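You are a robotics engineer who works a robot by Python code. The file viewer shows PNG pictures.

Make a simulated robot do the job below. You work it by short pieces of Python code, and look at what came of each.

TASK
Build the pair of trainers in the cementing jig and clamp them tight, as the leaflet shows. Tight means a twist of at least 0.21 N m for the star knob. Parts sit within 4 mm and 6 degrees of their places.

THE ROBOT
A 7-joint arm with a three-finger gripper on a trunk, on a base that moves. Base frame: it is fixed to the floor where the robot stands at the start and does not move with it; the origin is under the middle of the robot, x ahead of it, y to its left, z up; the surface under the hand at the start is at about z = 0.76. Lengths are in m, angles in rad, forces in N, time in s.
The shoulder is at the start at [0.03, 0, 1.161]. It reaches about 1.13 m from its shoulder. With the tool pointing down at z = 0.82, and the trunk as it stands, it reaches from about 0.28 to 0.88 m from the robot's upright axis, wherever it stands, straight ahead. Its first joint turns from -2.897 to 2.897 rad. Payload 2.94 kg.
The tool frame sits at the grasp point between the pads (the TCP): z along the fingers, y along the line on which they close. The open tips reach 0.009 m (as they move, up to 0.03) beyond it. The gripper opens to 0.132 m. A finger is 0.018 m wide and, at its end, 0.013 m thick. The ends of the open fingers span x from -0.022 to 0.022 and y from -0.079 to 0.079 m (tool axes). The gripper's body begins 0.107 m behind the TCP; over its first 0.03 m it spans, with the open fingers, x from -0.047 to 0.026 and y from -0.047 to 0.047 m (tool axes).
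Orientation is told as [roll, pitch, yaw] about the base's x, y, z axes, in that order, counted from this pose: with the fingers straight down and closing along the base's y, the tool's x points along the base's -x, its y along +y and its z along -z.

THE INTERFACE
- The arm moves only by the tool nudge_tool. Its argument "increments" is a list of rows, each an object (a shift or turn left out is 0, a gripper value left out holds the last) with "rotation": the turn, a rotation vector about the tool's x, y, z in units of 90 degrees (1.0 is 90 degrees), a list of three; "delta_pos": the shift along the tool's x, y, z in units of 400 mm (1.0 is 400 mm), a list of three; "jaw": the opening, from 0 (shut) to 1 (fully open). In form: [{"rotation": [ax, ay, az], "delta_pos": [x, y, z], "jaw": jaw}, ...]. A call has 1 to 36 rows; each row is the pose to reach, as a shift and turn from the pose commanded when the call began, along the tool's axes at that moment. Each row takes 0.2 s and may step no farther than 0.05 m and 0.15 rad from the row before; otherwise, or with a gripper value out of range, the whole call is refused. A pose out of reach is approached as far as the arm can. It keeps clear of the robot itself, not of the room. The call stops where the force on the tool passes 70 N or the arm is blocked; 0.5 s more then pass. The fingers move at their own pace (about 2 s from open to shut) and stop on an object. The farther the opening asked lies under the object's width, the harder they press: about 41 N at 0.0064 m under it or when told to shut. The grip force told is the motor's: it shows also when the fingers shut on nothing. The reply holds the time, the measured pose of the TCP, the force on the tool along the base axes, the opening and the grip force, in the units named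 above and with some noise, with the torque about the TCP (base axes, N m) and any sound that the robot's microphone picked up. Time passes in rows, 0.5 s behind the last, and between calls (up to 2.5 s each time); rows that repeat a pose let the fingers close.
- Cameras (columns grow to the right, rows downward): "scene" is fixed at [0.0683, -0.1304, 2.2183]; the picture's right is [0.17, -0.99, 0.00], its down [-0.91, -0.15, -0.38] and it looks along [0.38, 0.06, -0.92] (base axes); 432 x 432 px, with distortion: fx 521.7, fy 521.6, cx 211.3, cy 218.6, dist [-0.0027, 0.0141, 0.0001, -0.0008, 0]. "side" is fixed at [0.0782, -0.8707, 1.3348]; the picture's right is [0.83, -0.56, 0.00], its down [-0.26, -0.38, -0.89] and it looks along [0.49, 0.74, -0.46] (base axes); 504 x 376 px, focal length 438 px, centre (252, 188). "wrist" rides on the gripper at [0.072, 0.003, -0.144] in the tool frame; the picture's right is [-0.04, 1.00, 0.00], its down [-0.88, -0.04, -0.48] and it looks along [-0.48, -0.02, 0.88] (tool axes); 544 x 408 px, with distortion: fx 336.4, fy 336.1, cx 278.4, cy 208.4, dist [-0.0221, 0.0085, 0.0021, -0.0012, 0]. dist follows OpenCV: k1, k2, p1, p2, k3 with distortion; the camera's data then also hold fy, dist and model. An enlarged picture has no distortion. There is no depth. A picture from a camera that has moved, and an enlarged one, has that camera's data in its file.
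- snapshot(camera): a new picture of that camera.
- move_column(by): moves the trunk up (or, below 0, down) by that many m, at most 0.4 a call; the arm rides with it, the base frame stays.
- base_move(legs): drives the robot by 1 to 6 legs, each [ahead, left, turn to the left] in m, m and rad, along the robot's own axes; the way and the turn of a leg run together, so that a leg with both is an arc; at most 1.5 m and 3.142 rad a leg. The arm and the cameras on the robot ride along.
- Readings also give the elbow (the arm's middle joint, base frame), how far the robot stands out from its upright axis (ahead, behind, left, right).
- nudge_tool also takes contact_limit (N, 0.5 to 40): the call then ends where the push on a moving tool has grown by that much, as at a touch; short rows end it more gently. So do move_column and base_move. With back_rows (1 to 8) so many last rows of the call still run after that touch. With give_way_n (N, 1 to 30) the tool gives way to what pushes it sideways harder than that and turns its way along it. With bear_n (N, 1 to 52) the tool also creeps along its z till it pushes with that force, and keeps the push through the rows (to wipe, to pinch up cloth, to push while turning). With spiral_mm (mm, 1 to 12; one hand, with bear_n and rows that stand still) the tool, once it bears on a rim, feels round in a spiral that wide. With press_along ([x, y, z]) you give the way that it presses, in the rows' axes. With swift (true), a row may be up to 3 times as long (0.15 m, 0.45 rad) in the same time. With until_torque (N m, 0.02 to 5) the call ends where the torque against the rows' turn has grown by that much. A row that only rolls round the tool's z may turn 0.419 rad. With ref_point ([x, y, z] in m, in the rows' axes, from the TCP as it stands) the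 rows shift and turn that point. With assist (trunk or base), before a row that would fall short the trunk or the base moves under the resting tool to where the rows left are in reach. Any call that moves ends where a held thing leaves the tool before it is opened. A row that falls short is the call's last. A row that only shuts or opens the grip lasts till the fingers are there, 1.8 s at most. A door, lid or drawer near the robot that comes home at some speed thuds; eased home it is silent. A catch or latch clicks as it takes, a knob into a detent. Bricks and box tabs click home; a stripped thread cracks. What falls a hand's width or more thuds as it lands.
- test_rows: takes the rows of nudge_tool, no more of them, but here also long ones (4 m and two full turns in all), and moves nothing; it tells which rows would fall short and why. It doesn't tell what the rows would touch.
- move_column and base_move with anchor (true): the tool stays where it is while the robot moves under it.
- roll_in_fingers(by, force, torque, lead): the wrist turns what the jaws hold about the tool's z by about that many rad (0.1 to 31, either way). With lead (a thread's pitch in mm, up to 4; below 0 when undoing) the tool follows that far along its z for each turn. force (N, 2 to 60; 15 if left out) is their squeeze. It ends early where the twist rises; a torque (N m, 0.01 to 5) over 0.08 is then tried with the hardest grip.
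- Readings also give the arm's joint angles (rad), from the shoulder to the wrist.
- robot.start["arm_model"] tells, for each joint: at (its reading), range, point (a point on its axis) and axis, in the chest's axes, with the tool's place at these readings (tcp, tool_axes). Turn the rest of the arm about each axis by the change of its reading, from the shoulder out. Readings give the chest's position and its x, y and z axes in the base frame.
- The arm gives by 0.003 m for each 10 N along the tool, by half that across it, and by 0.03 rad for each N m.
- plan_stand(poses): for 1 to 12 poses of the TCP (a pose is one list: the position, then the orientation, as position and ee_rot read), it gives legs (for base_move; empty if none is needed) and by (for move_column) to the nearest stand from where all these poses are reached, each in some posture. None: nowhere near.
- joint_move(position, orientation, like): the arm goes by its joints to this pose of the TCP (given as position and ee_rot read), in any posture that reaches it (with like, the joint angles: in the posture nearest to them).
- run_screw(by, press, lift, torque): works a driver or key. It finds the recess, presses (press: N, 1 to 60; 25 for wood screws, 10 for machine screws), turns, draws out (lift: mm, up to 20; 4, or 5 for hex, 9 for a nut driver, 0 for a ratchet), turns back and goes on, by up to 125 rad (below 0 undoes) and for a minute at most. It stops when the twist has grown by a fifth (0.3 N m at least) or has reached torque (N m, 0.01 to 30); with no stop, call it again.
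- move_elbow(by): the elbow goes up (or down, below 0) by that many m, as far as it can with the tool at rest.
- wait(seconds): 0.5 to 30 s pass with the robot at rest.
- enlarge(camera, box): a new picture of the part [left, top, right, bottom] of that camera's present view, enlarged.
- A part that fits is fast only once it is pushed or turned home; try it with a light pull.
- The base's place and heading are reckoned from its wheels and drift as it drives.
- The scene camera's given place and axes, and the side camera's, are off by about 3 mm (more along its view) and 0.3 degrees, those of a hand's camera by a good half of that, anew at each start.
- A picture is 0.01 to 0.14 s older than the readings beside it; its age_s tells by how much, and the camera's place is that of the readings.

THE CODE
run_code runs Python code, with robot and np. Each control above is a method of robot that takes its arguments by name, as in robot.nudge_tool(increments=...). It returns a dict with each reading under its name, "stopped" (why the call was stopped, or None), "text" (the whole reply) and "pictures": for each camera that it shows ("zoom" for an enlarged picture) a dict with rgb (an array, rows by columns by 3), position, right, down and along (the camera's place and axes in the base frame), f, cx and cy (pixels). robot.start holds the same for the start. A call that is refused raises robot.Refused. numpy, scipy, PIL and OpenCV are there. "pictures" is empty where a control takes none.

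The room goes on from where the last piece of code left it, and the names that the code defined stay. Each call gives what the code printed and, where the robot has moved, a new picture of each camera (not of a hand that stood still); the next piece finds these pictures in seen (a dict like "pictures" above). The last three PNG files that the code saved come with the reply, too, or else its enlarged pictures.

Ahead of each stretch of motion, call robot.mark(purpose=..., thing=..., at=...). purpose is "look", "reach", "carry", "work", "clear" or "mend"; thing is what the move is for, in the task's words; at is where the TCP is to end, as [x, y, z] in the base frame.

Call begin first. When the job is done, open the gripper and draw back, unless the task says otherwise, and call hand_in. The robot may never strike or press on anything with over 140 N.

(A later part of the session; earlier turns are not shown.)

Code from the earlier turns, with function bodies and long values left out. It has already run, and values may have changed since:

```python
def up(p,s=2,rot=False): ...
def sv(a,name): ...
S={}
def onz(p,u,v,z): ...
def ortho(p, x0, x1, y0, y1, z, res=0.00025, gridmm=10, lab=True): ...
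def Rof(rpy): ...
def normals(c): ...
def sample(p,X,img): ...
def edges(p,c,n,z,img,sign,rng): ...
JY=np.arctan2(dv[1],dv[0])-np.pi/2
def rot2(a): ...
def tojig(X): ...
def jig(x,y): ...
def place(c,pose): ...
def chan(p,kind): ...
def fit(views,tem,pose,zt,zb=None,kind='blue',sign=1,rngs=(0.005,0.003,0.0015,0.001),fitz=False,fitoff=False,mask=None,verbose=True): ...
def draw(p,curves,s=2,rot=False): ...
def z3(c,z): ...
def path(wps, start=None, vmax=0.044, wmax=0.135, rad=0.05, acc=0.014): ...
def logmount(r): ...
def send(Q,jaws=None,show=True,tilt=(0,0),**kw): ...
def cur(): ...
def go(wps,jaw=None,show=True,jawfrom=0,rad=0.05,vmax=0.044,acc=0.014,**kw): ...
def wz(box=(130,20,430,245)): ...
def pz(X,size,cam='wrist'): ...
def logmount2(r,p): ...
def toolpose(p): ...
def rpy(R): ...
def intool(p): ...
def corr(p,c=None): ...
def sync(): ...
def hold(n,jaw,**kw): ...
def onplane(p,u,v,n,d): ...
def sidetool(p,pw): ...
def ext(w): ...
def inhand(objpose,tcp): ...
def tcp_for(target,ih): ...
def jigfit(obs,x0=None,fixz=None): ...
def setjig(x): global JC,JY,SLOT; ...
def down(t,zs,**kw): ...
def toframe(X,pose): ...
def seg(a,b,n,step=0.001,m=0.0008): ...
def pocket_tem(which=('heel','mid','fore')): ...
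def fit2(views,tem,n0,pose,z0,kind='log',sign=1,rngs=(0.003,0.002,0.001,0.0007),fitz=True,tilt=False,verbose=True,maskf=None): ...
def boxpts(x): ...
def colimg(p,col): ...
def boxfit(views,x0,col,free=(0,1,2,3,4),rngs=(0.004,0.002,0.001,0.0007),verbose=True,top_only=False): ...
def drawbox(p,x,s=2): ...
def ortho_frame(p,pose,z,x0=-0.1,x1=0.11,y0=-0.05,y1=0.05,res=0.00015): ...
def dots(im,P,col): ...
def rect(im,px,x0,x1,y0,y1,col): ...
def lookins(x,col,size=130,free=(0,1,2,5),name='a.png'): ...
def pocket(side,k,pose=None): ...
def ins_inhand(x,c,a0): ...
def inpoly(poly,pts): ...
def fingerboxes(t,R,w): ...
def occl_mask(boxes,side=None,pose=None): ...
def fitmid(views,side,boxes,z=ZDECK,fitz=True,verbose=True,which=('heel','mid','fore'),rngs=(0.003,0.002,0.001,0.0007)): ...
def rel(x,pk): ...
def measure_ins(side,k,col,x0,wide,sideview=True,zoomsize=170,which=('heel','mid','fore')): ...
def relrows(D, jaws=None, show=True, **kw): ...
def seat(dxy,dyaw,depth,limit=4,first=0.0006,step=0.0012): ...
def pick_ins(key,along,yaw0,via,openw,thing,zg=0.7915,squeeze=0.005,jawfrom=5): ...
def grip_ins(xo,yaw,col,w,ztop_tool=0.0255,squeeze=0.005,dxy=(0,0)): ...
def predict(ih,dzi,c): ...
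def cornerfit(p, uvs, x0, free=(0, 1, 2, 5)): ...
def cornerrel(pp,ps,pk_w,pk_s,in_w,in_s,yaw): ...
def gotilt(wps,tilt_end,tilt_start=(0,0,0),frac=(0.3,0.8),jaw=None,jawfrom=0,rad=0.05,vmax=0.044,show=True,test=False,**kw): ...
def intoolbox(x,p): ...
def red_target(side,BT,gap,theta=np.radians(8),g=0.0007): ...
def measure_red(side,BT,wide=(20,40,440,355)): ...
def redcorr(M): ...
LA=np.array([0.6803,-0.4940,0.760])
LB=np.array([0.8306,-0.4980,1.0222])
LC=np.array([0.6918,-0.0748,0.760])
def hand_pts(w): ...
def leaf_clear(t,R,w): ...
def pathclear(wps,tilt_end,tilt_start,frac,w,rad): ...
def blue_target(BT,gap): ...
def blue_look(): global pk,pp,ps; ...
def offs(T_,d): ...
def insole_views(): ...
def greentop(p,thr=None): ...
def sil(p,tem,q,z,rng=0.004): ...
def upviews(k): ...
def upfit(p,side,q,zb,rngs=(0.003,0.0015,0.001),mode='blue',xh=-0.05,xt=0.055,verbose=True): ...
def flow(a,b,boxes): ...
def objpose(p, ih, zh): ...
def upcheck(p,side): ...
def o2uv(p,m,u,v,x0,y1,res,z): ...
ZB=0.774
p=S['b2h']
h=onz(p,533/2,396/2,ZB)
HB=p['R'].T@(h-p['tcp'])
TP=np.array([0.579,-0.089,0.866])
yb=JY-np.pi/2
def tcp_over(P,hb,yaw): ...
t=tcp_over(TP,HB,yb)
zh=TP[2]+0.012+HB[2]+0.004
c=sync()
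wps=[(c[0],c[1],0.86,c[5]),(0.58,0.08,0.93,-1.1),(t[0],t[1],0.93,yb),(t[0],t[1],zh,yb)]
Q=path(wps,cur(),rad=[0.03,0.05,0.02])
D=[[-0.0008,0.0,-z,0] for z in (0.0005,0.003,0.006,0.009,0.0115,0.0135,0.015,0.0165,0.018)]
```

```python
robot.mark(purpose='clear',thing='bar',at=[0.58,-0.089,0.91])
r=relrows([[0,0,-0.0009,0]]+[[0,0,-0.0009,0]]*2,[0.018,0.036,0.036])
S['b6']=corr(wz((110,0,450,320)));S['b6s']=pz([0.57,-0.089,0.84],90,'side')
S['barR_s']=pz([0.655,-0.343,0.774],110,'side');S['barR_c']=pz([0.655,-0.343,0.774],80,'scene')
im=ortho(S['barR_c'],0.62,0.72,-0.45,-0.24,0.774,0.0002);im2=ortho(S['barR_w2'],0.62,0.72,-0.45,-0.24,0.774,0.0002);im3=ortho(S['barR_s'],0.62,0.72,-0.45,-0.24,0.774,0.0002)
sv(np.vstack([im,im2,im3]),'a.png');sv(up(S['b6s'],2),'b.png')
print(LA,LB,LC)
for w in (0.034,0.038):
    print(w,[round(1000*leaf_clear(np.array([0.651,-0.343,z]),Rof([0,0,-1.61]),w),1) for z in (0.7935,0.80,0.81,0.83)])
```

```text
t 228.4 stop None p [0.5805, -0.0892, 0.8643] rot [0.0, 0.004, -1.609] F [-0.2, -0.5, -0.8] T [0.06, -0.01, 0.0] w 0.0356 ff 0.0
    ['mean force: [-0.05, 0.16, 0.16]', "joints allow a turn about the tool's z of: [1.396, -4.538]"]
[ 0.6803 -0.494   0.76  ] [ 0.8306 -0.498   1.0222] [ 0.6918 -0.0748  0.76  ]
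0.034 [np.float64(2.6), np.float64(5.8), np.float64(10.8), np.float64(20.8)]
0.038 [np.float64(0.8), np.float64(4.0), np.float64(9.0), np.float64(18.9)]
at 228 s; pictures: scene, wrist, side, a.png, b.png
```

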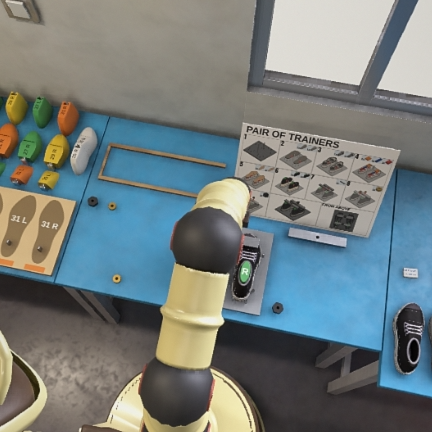

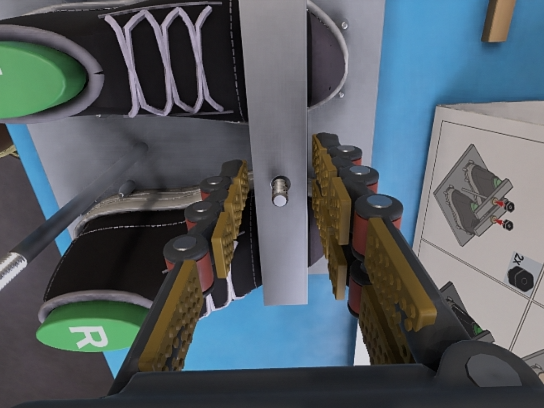

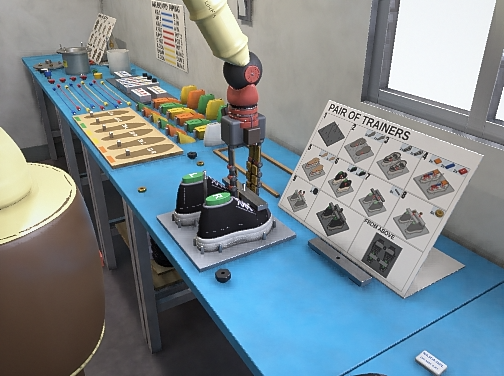

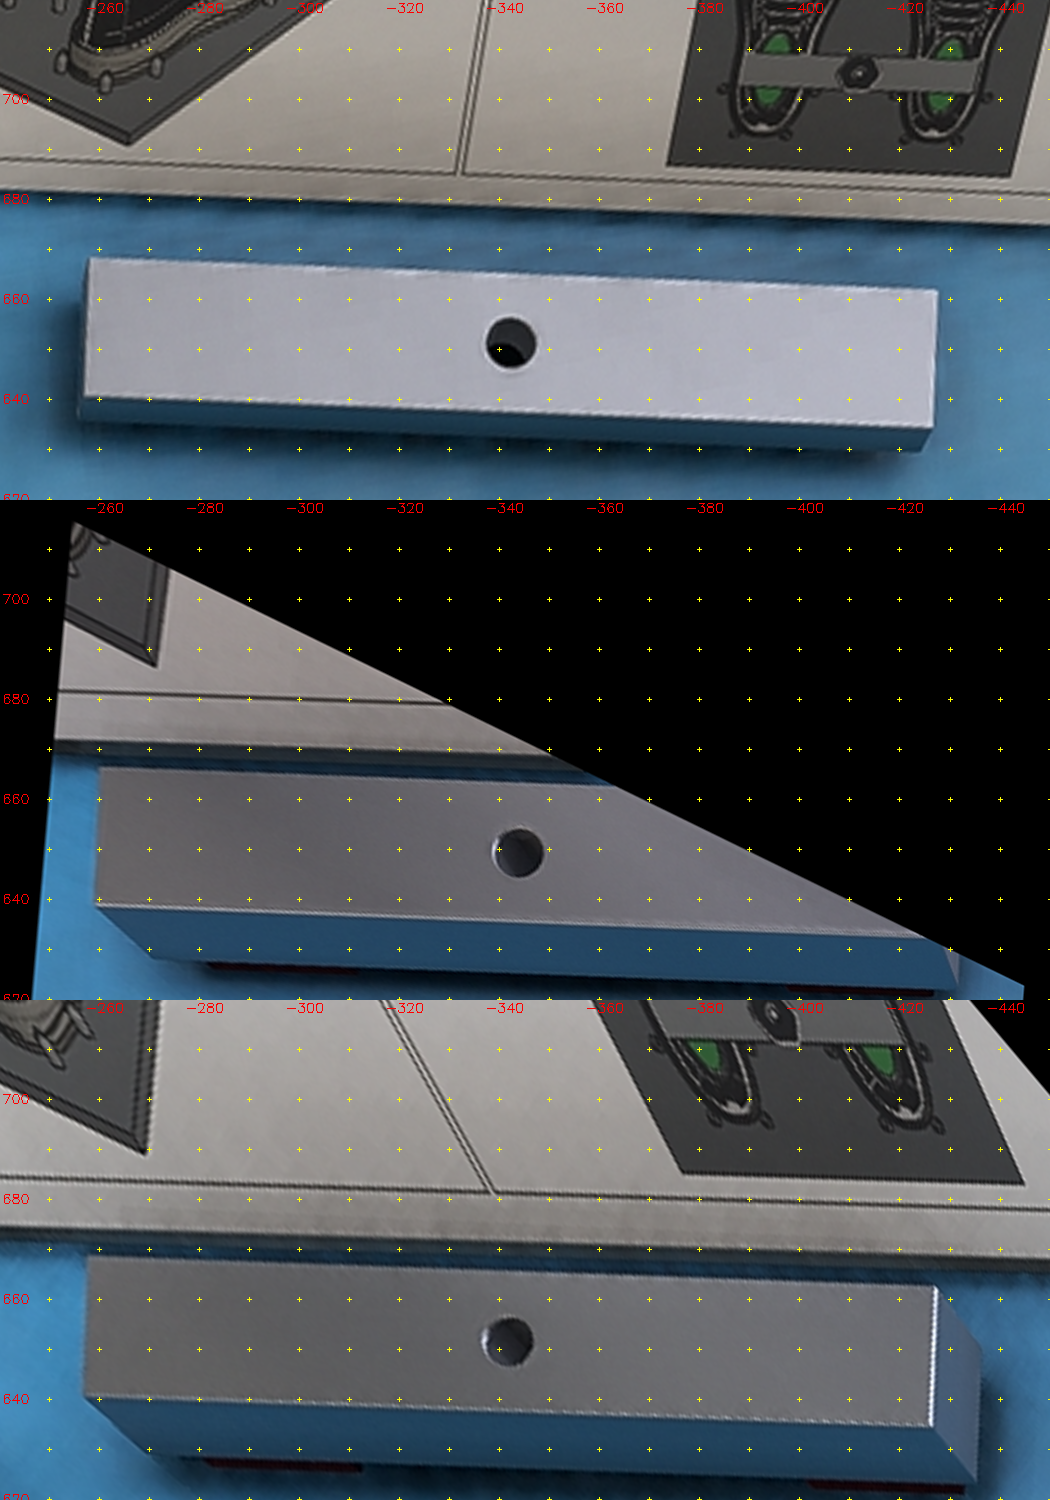

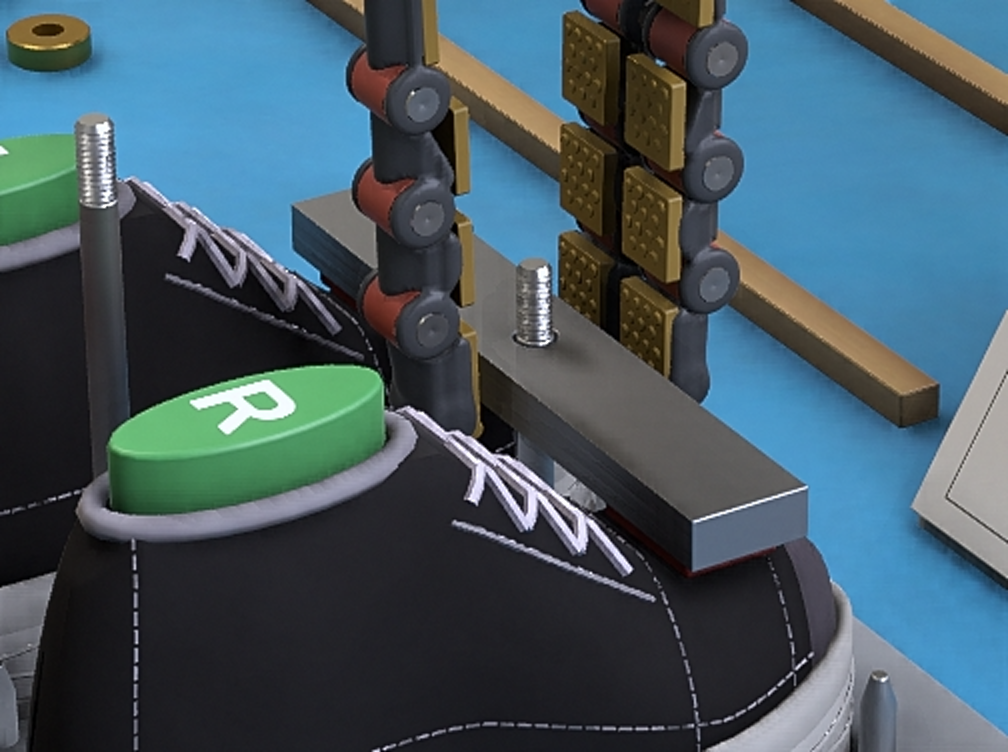

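```python
c=sync()
robot.mark(purpose='reach',thing='bar',at=[0.6505,-0.3425,0.794])
wps=[(c[0],c[1],0.918,c[5]),(0.62,-0.24,0.918,-1.608),(0.650,-0.3425,0.87,-1.608),(0.650,-0.3425,0.818,-1.608)]
print(pathclear(wps,(0,0,0),(0,0,0),(0.3,0.8),0.036,[0.02,0.05,0.03]))
r=go(wps,rad=[0.02,0.05,0.03])
S['b7']=corr(wz((110,40,450,296)));S['b7h']=pz([0.651,-0.3425,0.774],90);print(S['b7']['tcp'],rpy(S['b7']['R']))
sv(up(S['b7'],3),'a.png');sv(up(S['b7h'],2),'b.png')
```

```text
[112, 124, 125, 115, 105, 93, 77, 60, 43, 28, 19, 15]
t 231.8 stop None p [0.6488, -0.3438, 0.8187] rot [0.002, -0.004, -1.61] F [0.6, -0.2, 0.1] T [-0.04, 0.01, -0.03] w 0.0356 ff 0.0
    ["joints allow a turn about the tool's z of: [1.745, -4.014]"]
[ 0.6499 -0.341   0.8186] [ 0.0022 -0.0014 -1.6102]
at 232 s; pictures: scene, wrist, side, a.png, b.png
```

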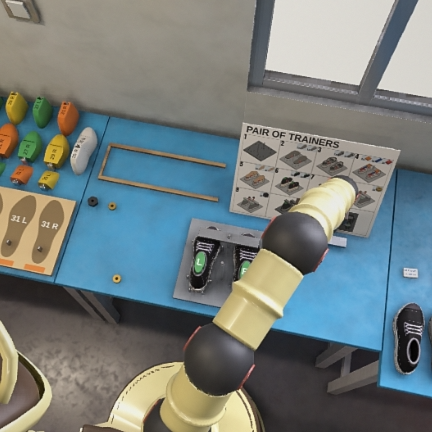

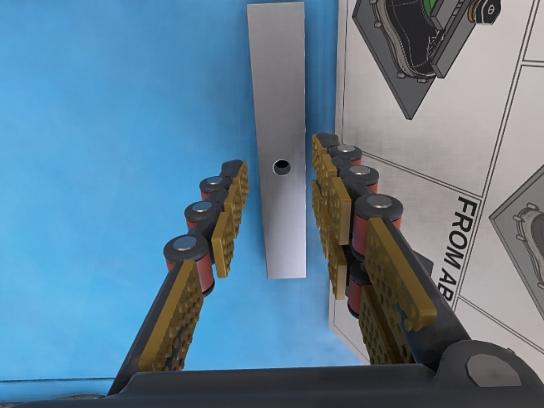

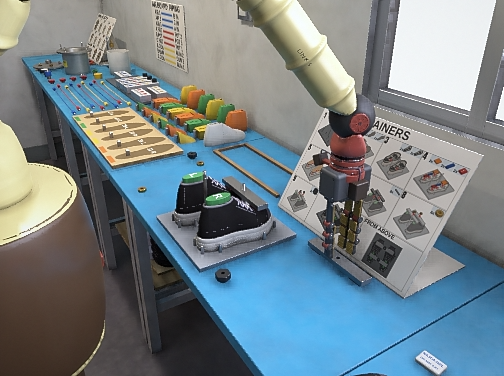

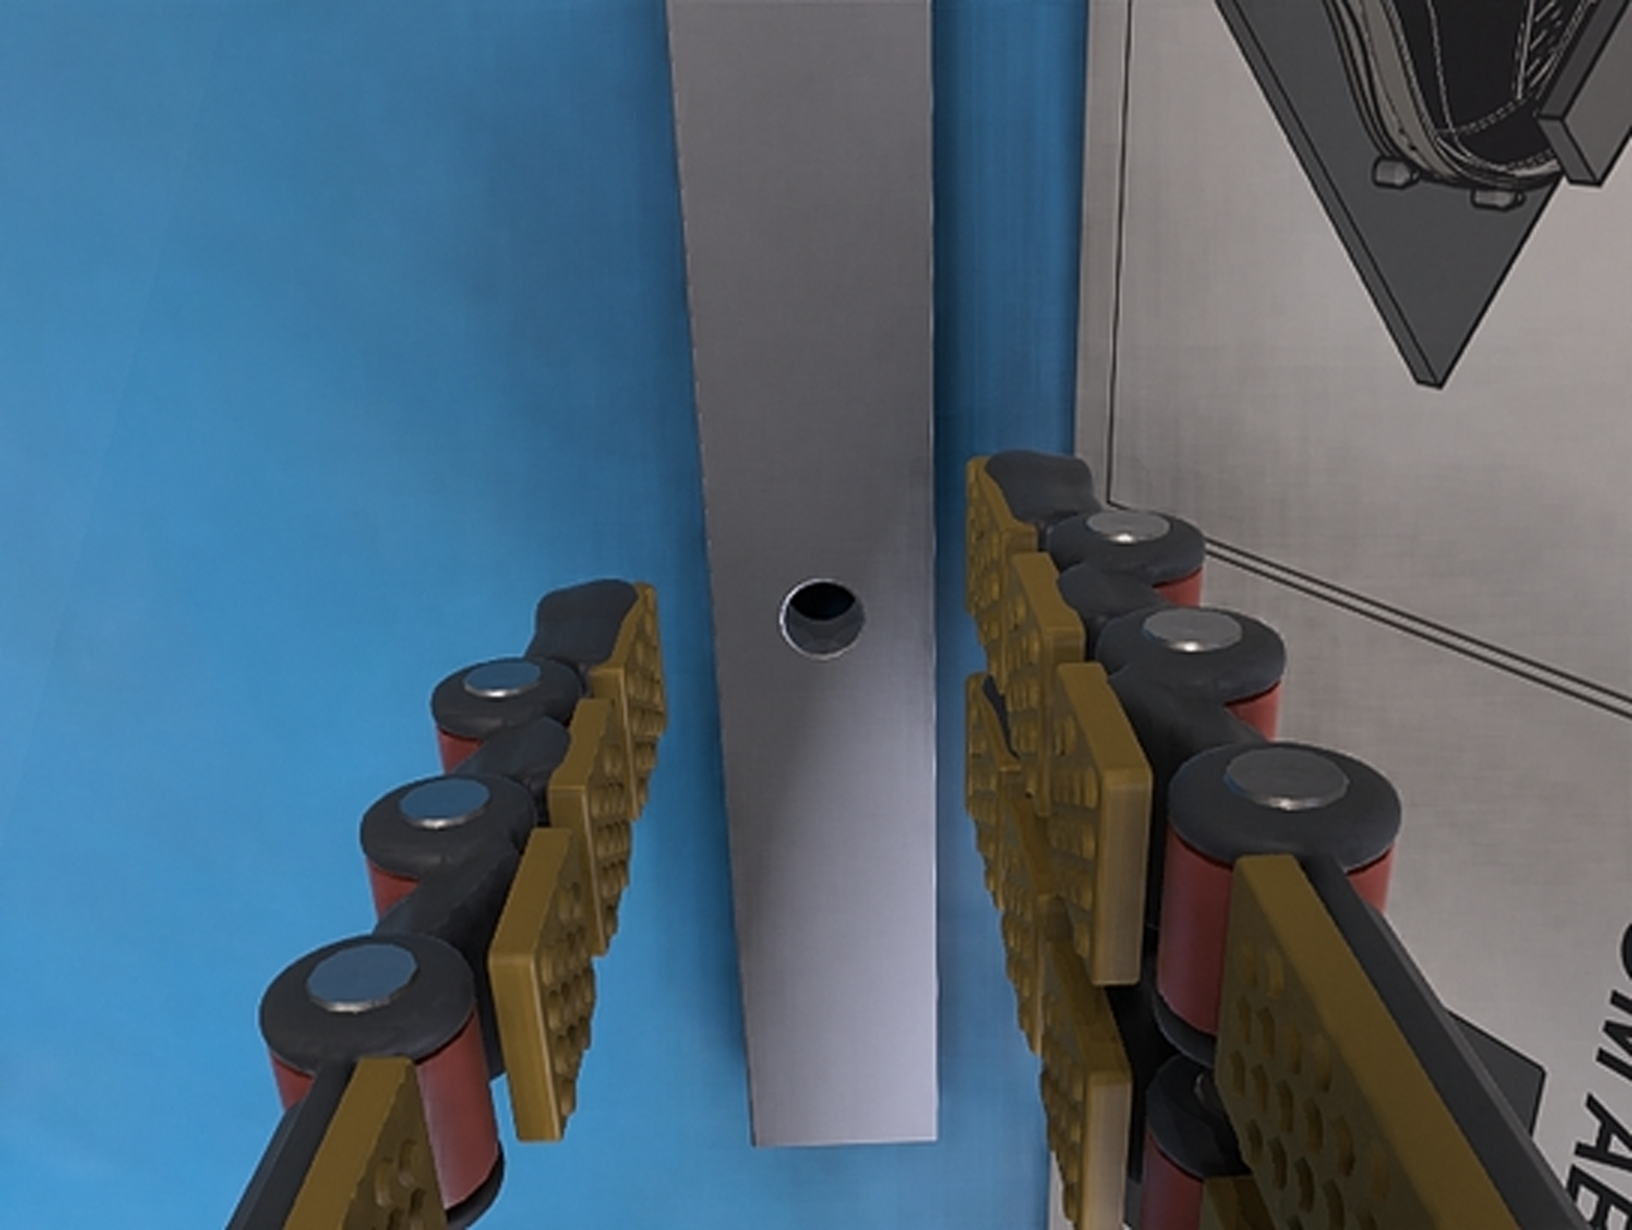

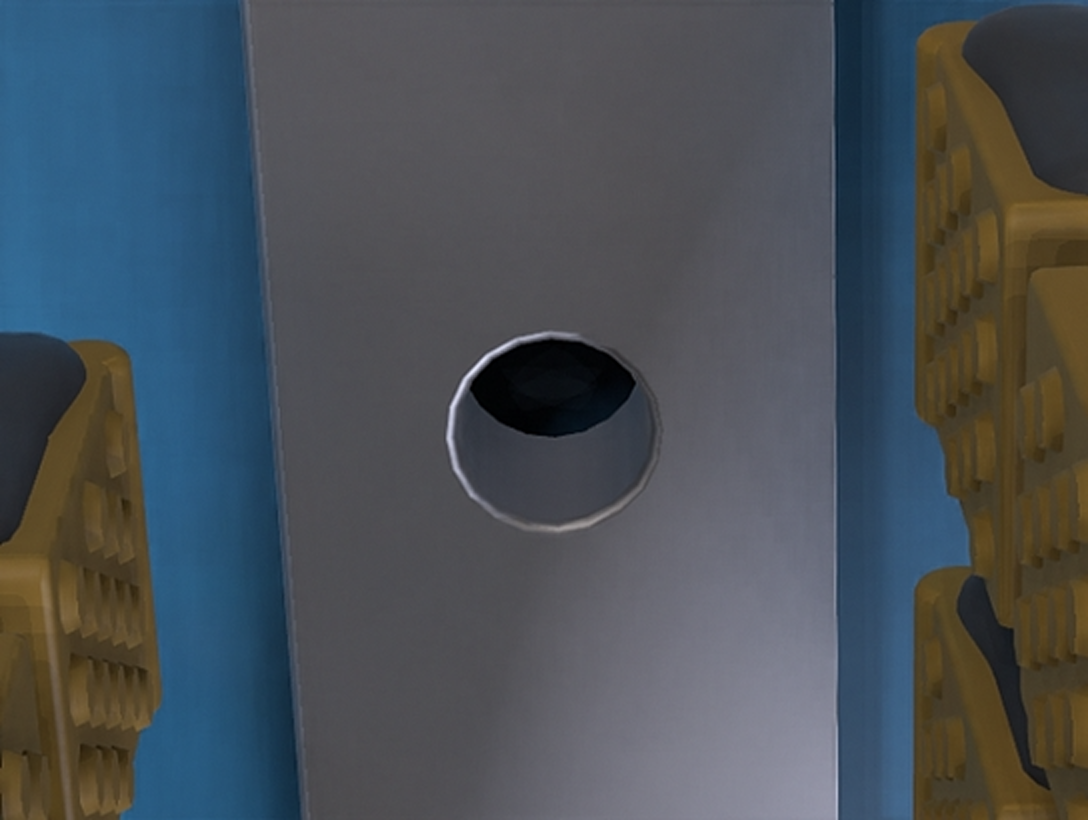

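```python
p=S['b7h'];h=onz(p,554/2,432/2,ZB);print(h,np.linalg.norm(onz(p,272/2,216,ZB)-onz(p,835/2,216,ZB)))
p=S['b7'];P=[onz(p,u/3,v/3,ZB) for u,v in[(666,0),(932,0),(752,1146),(938,1139)]]
ax=(P[2]+P[3]-P[0]-P[1])/2;by=np.arctan2(ax[1],ax[0]);print(by,'leaflet foot',onz(p,1076/3,440/3,0.761))
c=np.r_[p['tcp'],rpy(p['R'])[2]]
d=[h[0]-c[0],h[1]-c[1],by-c[3]];print(d);dz=0.7938-0.8186
r=relrows([[(d[0]-0.001)*s,d[1]*s,dz*u,d[2]*s] for s,u in((0.6,0.3),(1,0.65),(1,0.9),(1,1))]+[[d[0]-0.0003,d[1],dz,d[2]]]*3,[None]*4+[0.018]*3)
S['b8']=corr(wz((110,0,450,300)));S['b8h']=corr(wz((235,149,325,217)));print(S['b8']['tcp'],rpy(S['b8']['R']))
sv(up(S['b8'],2),'a.png');sv(up(S['b8h'],2),'b.png')
```

```text
[ 0.651  -0.3434  0.774 ] 0.028025517812761414
-1.6103878319020342 leaflet foot [ 0.6847 -0.327   0.761 ]
[np.float64(0.0011186490574496277), np.float64(-0.002331055001785931), np.float64(-0.00017124159924497562)]
t 234.2 stop None p [0.6514, -0.3437, 0.7949] rot [0.0, -0.002, -1.608] F [0.1, -0.1, 0.1] T [-0.03, 0.02, 0.04] w 0.0277 ff 40.4
    ['mean force: [0.88, 0.02, 0.77]', "joints allow a turn about the tool's z of: [1.745, -4.014]"]
[ 0.6519 -0.3428  0.7949] [ 0.0013 -0.0009 -1.6092]
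at 234 s; pictures: scene, wrist, side, a.png, b.png
```

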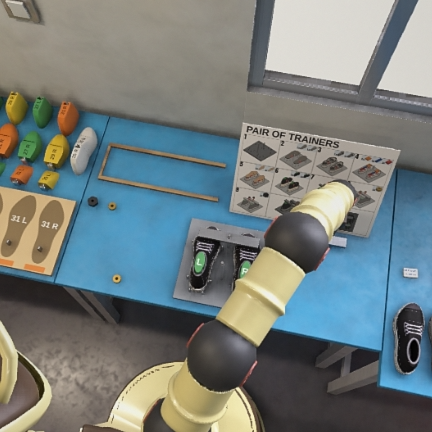

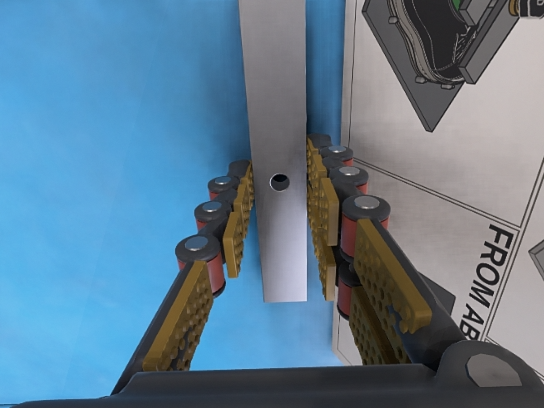

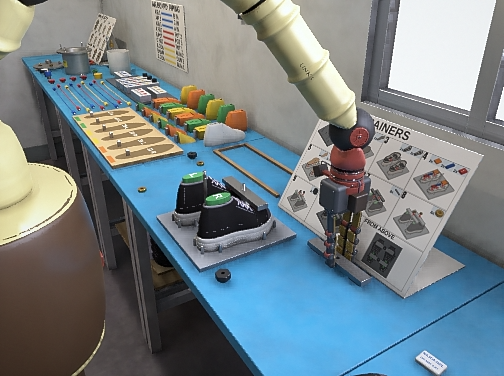

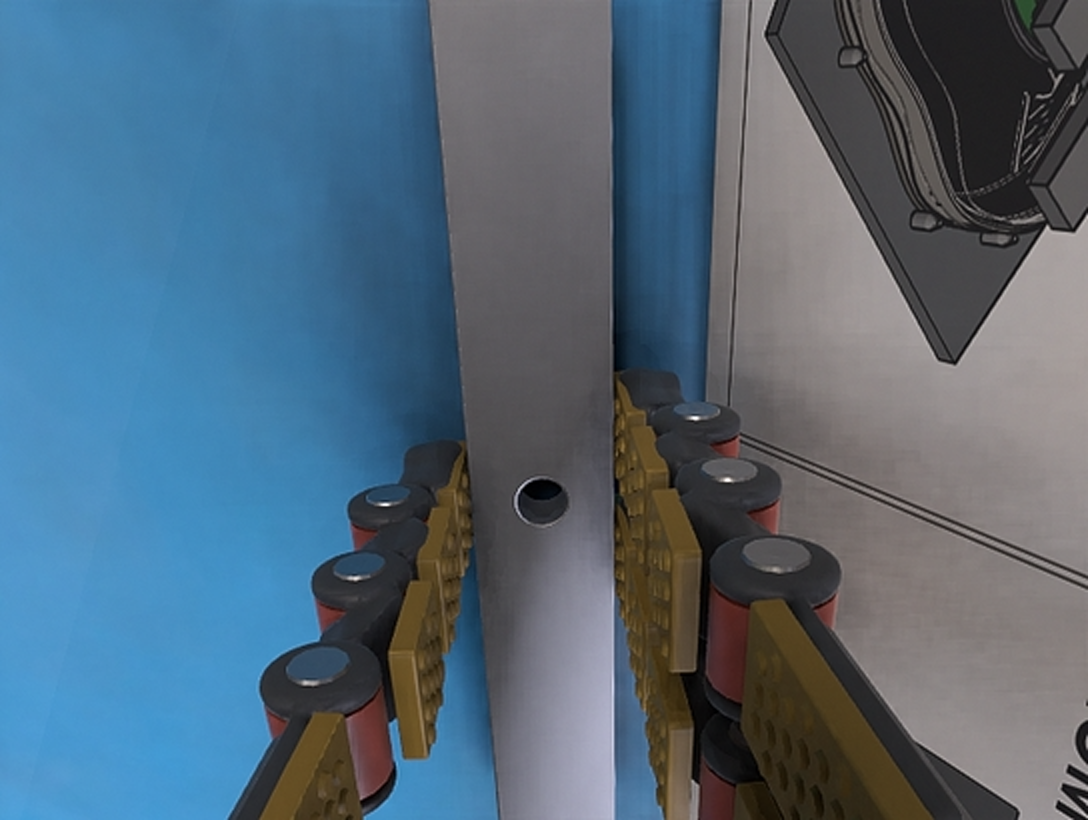

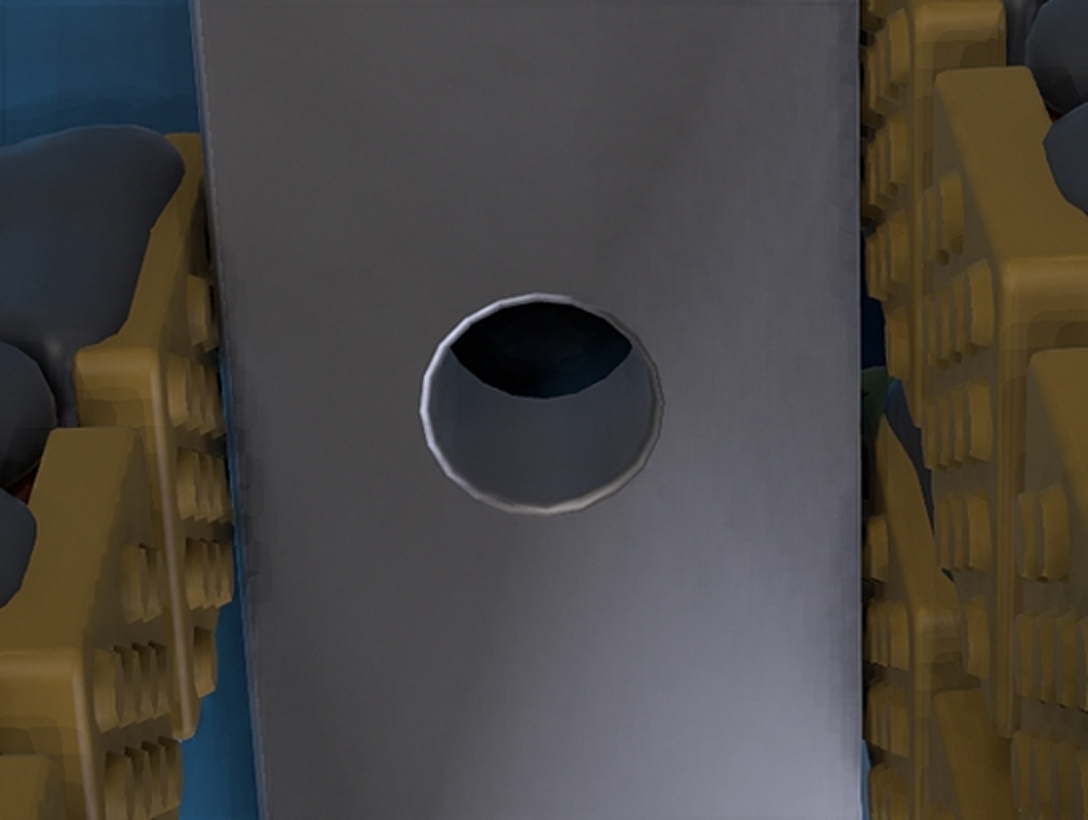

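```python
p=S['b8h'];h=onz(p,542/2,404/2,ZB);print(np.linalg.norm(onz(p,222/2,202,ZB)-onz(p,860/2,202,ZB)))
HB=p['R'].T@(h-p['tcp']);print(HB)
HP=np.array([0.4795,-0.0854,0.9235]);TP=np.array([0.5796,-0.0892,0.866])
t=tcp_over(HP,HB,yb);zh=HP[2]+0.012+HB[2]+0.003;print(t,zh)
c=sync()
robot.mark(purpose='carry',thing='bar',at=[t[0],t[1],0.924])
wps=[(c[0]-0.003,c[1],0.85,c[5]),(0.57,-0.27,0.982,yb),(t[0],t[1],0.982,yb),(t[0],t[1],zh,yb)]
Q=path(wps,cur(),rad=[0.03,0.05,0.02]);print(np.round(Q,3))
r=go(wps,rad=[0.03,0.05,0.02])
S['b9h']=corr(wz((235,149,325,217)));S['b9']=corr(robot.snapshot(camera='wrist')['pictures']['wrist']);S['b9s']=pz([0.4795,-0.0854,0.925],50,'side')
print(S['b9']['tcp'],rpy(S['b9']['R']))
sv(up(S['b9h'],2),'a.png');sv(up(S['b9s'],2),'b.png')
```

```text
0.028350686135836488
[-0.0012 -0.0001  0.0209]
[ 0.4797 -0.0842] 0.9593616982977001
[[ 0.651 -0.343  0.809 -1.609]
 [ 0.649 -0.342  0.836 -1.609]
 [ 0.635 -0.33   0.873 -1.609]
 [ 0.615 -0.312  0.907 -1.609]
 [ 0.595 -0.293  0.94  -1.609]
 [ 0.574 -0.269  0.969 -1.609]
 [ 0.553 -0.234  0.982 -1.609]
 [ 0.533 -0.195  0.982 -1.609]
 [ 0.514 -0.156  0.982 -1.609]
 [ 0.498 -0.121  0.982 -1.609]
 [ 0.485 -0.095  0.981 -1.609]
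 [ 0.48  -0.084  0.969 -1.609]
 [ 0.48  -0.084  0.959 -1.609]]
t 237.9 stop None p [0.4787, -0.0863, 0.958] rot [0.0, -0.004, -1.61] F [-0.1, 0.2, -0.1] T [0.0, 0.02, -0.03] w 0.0277 ff 40.8
    ["joints allow a turn about the tool's z of: [1.396, -4.538]"]
[ 0.4787 -0.0853  0.9572] [ 0.0019 -0.0021 -1.6107]
at 238 s; pictures: scene, wrist, side, a.png, b.png
```

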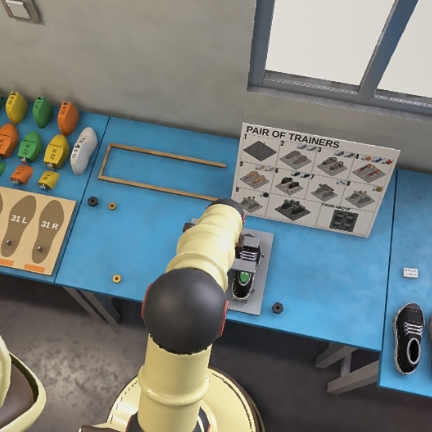

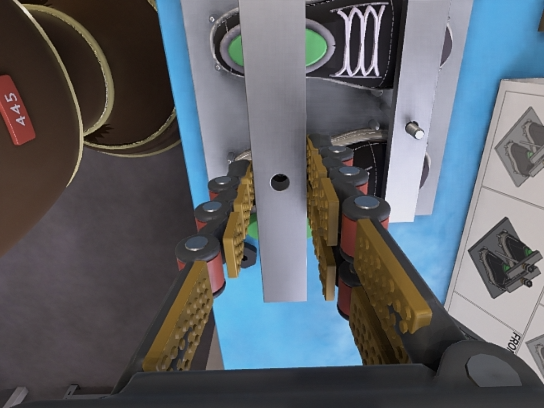

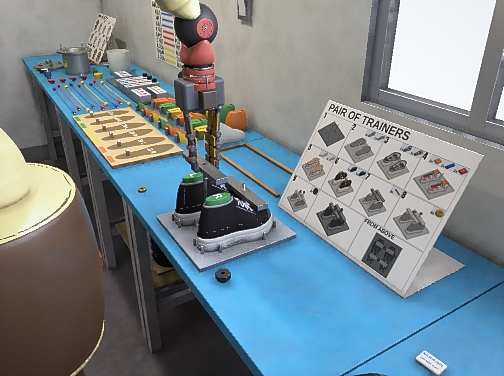

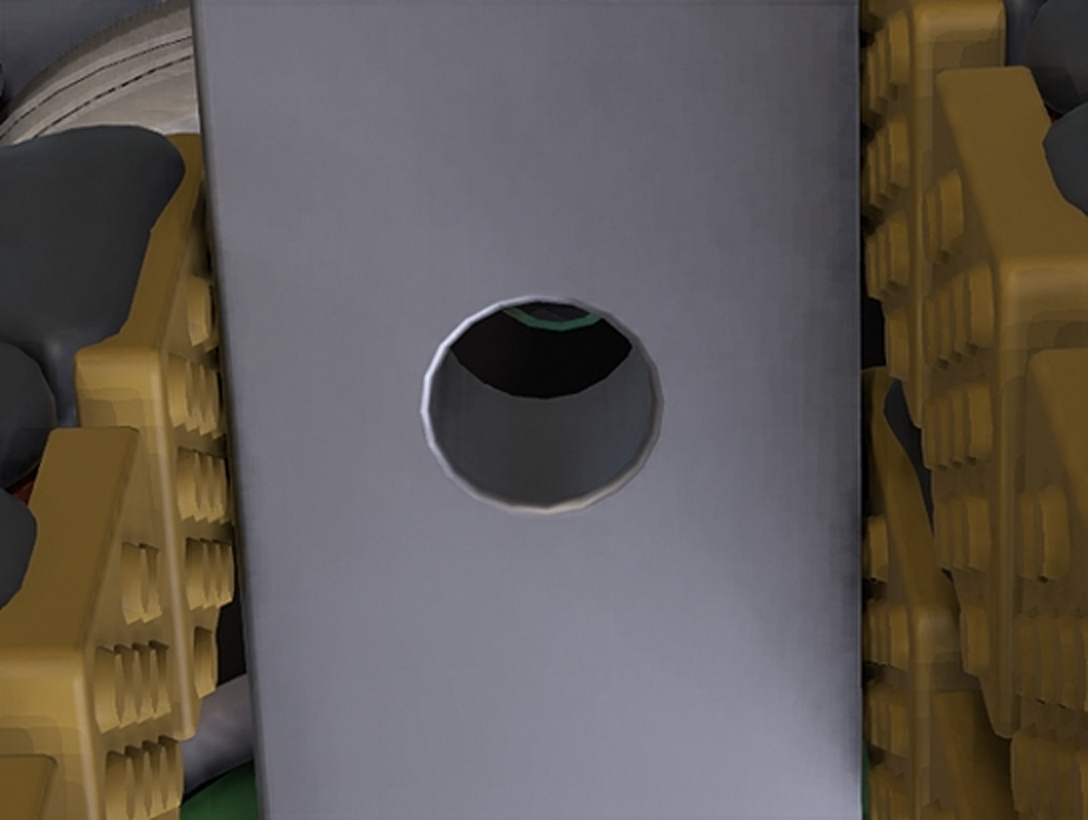

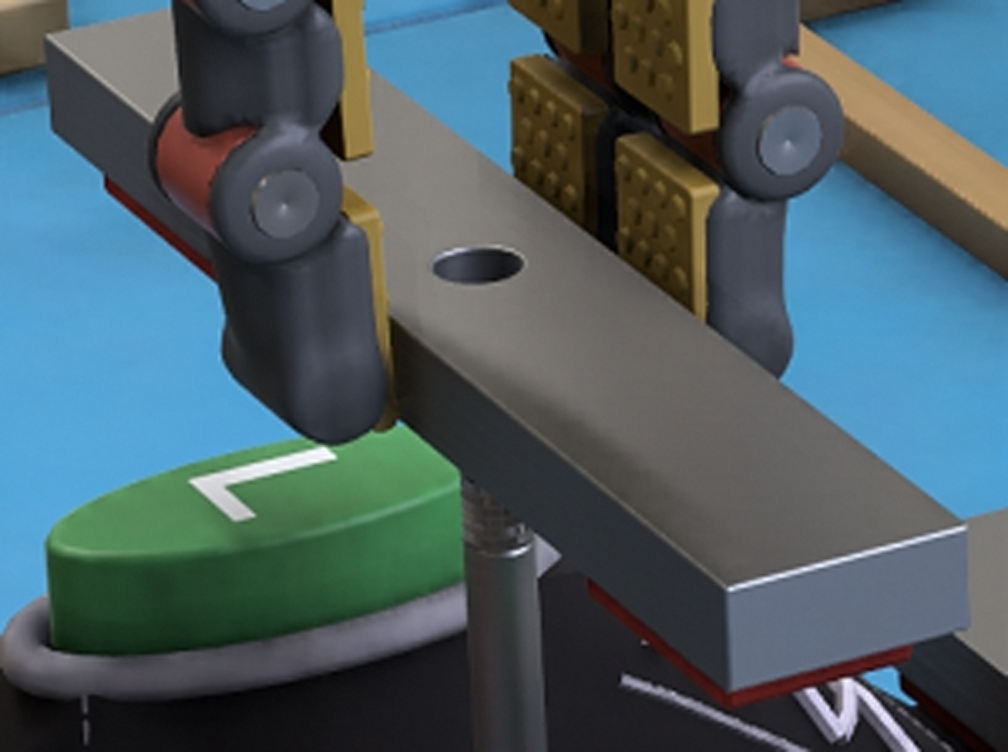

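```python
D=[[0.0001,0.0,-z,0] for z in (0.003,0.0055,0.008,0.012,0.017,0.022,0.027,0.031,0.034,0.036,0.038,0.040)]
r=relrows(D,contact_limit=10)
S['b10']=corr(wz((110,0,450,320)));S['b10s']=pz([0.49,-0.085,0.89],110,'side');print(S['b10']['tcp'],rpy(S['b10']['R']))
sv(up(S['b10'],2),'a.png');sv(up(S['b10s'],3),'b.png')
```

```text
t 240.9 stop stopped in row 12: the force on the tool changed by as much as was asked; the commanded pose now lies on the row's line, as far along as the tool got p [0.4792, -0.0862, 0.9238] rot [0.0, -0.004, -1.61] F [0.9, -0.6, -1.0] T [0.03, -0.02, -0.06] w 0.0277 ff 40.7
    ["joints allow a turn about the tool's z of: [1.396, -4.538]", "stopped in row 12: the force on the tool changed by as much as was asked; the commanded pose now lies on the row's line, as far along as the tool got"]
[ 0.4797 -0.0853  0.924 ] [ 0.0002 -0.0014 -1.612 ]
at 241 s; pictures: scene, wrist, side, a.png, b.png
```

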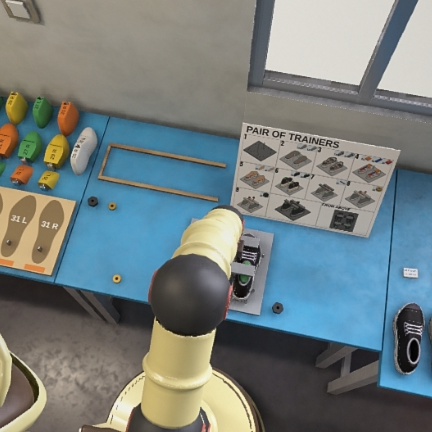

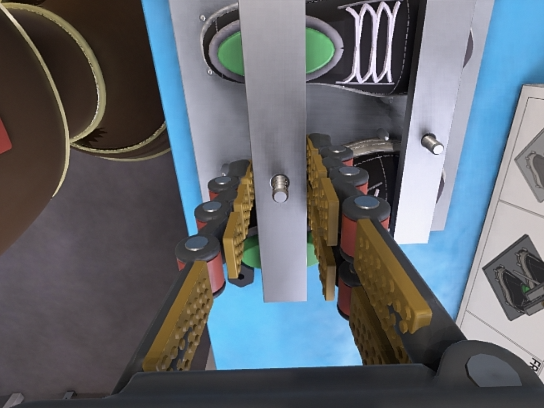

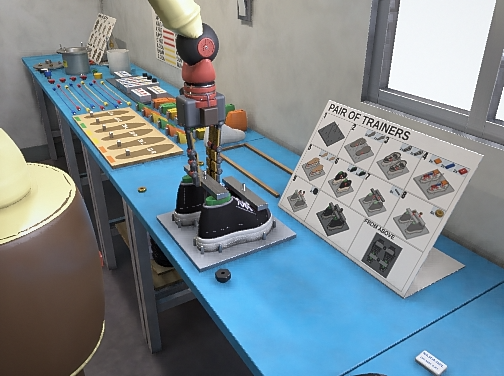

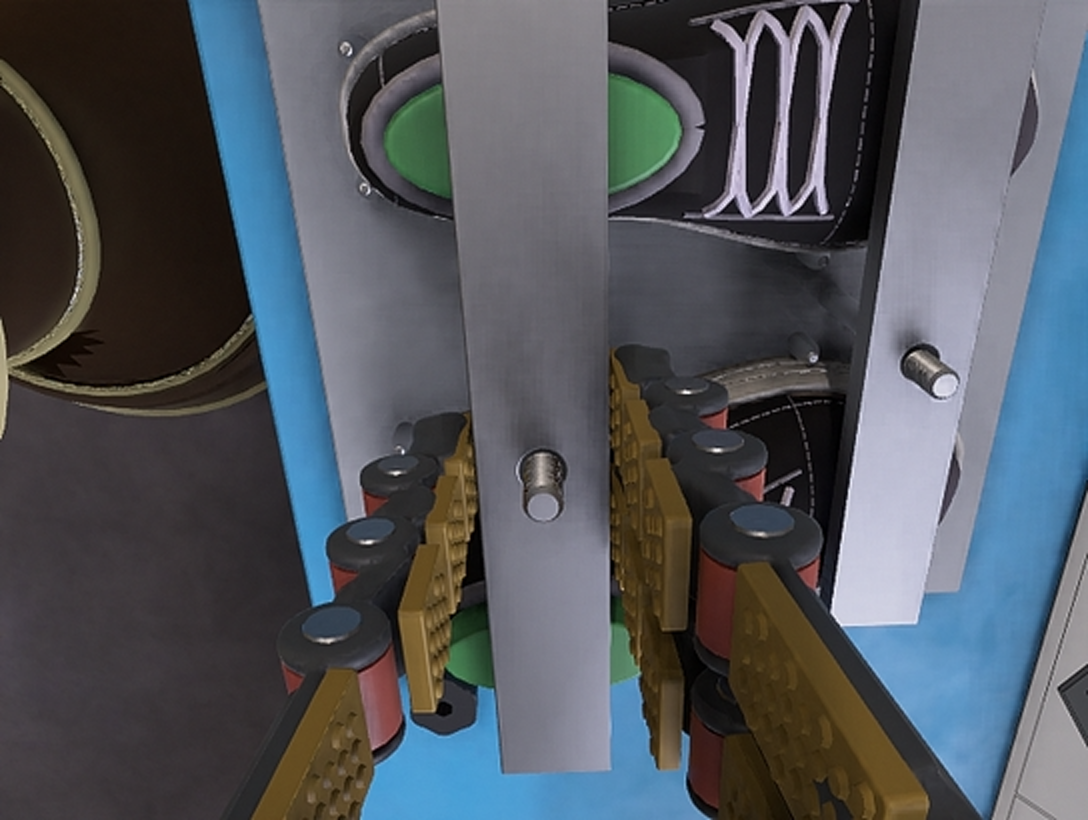

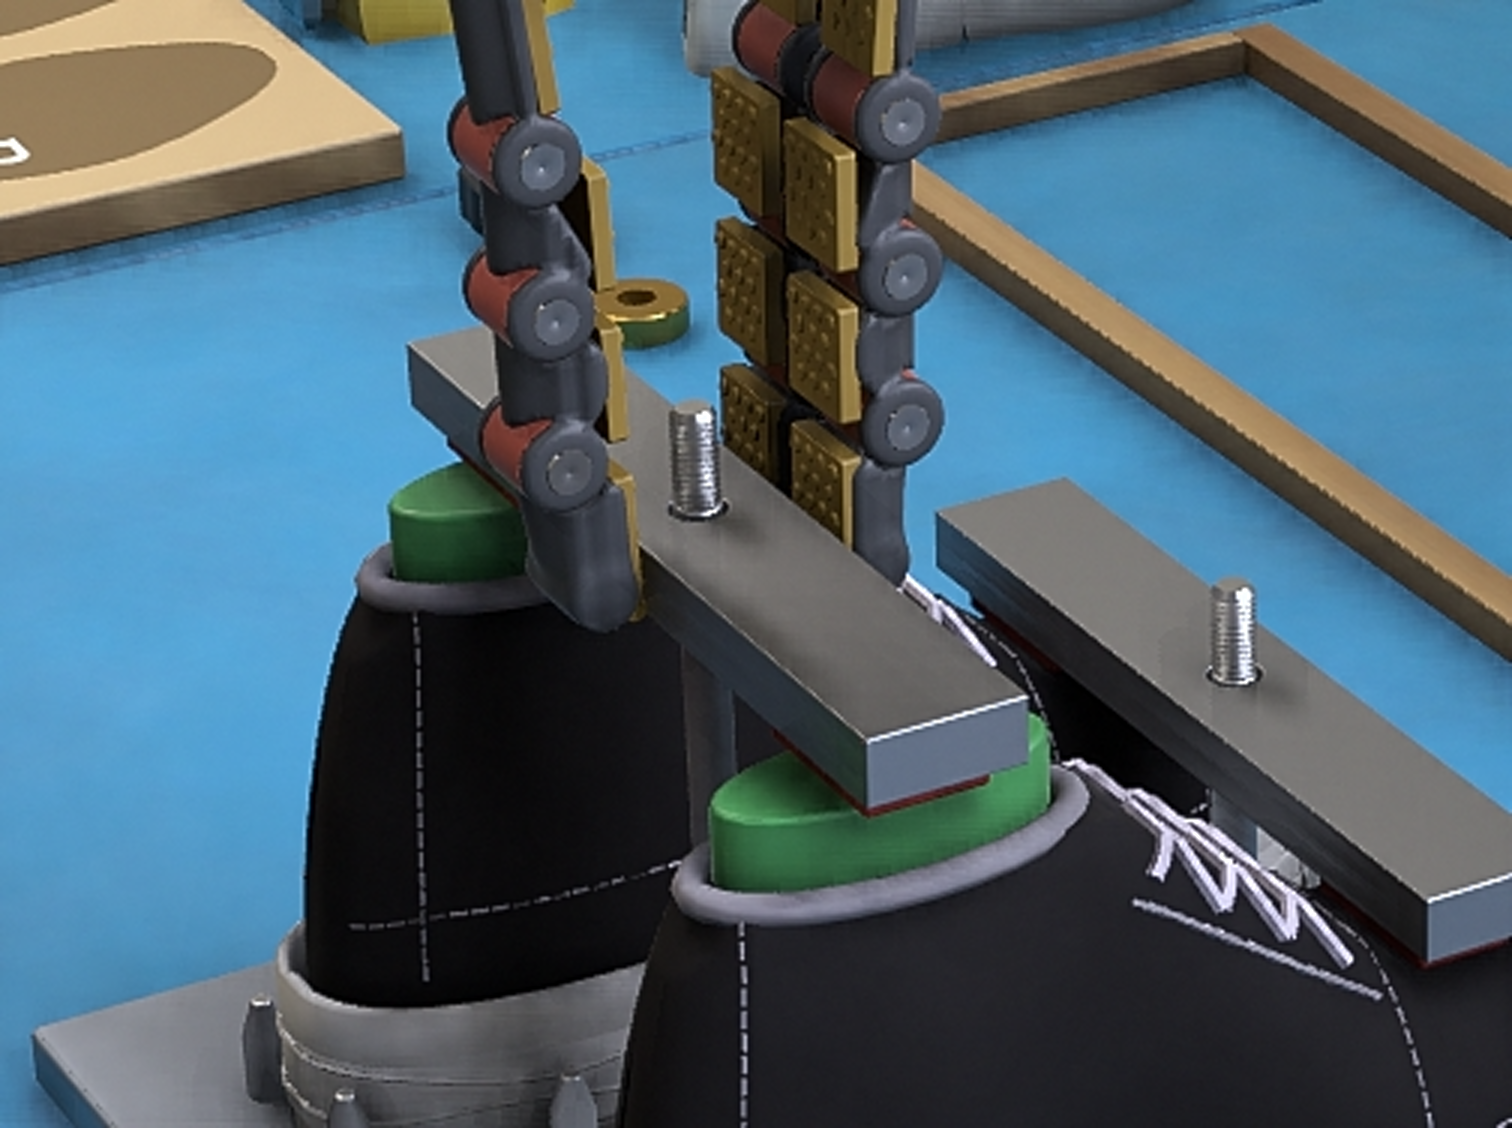

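```python
robot.mark(purpose='clear',thing='bar',at=[0.4795,-0.0855,0.97])
r=relrows([[0,0,-0.0009,0]]+[[0,0,-0.0009,0]]*2,[0.018,0.036,0.036])
S['w2s']=pz([0.431,0.211,0.762],30,'side');S['w2c']=pz([0.431,0.211,0.765],30,'scene');S['w1c']=pz([0.652,0.279,0.765],30,'scene')
S['k2s']=pz([0.4215,-0.253,0.768],40,'side');S['k2c']=pz([0.4215,-0.253,0.776],30,'scene');S['k1c']=pz([0.654,0.339,0.776],30,'scene')
sv(np.hstack([S['w2c']['rgb'],S['w1c']['rgb'],S['k2c']['rgb'],S['k1c']['rgb']]),'a.png')
sv(np.vstack([up(S['w2s'],2),up(S['k2s'],2)]),'b.png');sv(np.hstack([up(S['w1b'],1),up(S['knobR_w1'],1)]),'c.png')
```

```text
t 241.9 stop None p [0.4792, -0.0848, 0.9234] rot [0.0, -0.004, -1.61] F [-0.2, -0.5, 0.5] T [0.0, 0.02, -0.02] w 0.0356 ff 0.1
    ['mean force: [0.46, -0.07, -0.26]', "joints allow a turn about the tool's z of: [1.396, -4.538]"]
at 242 s; pictures: scene, wrist, side, a.png, b.png, c.png
```

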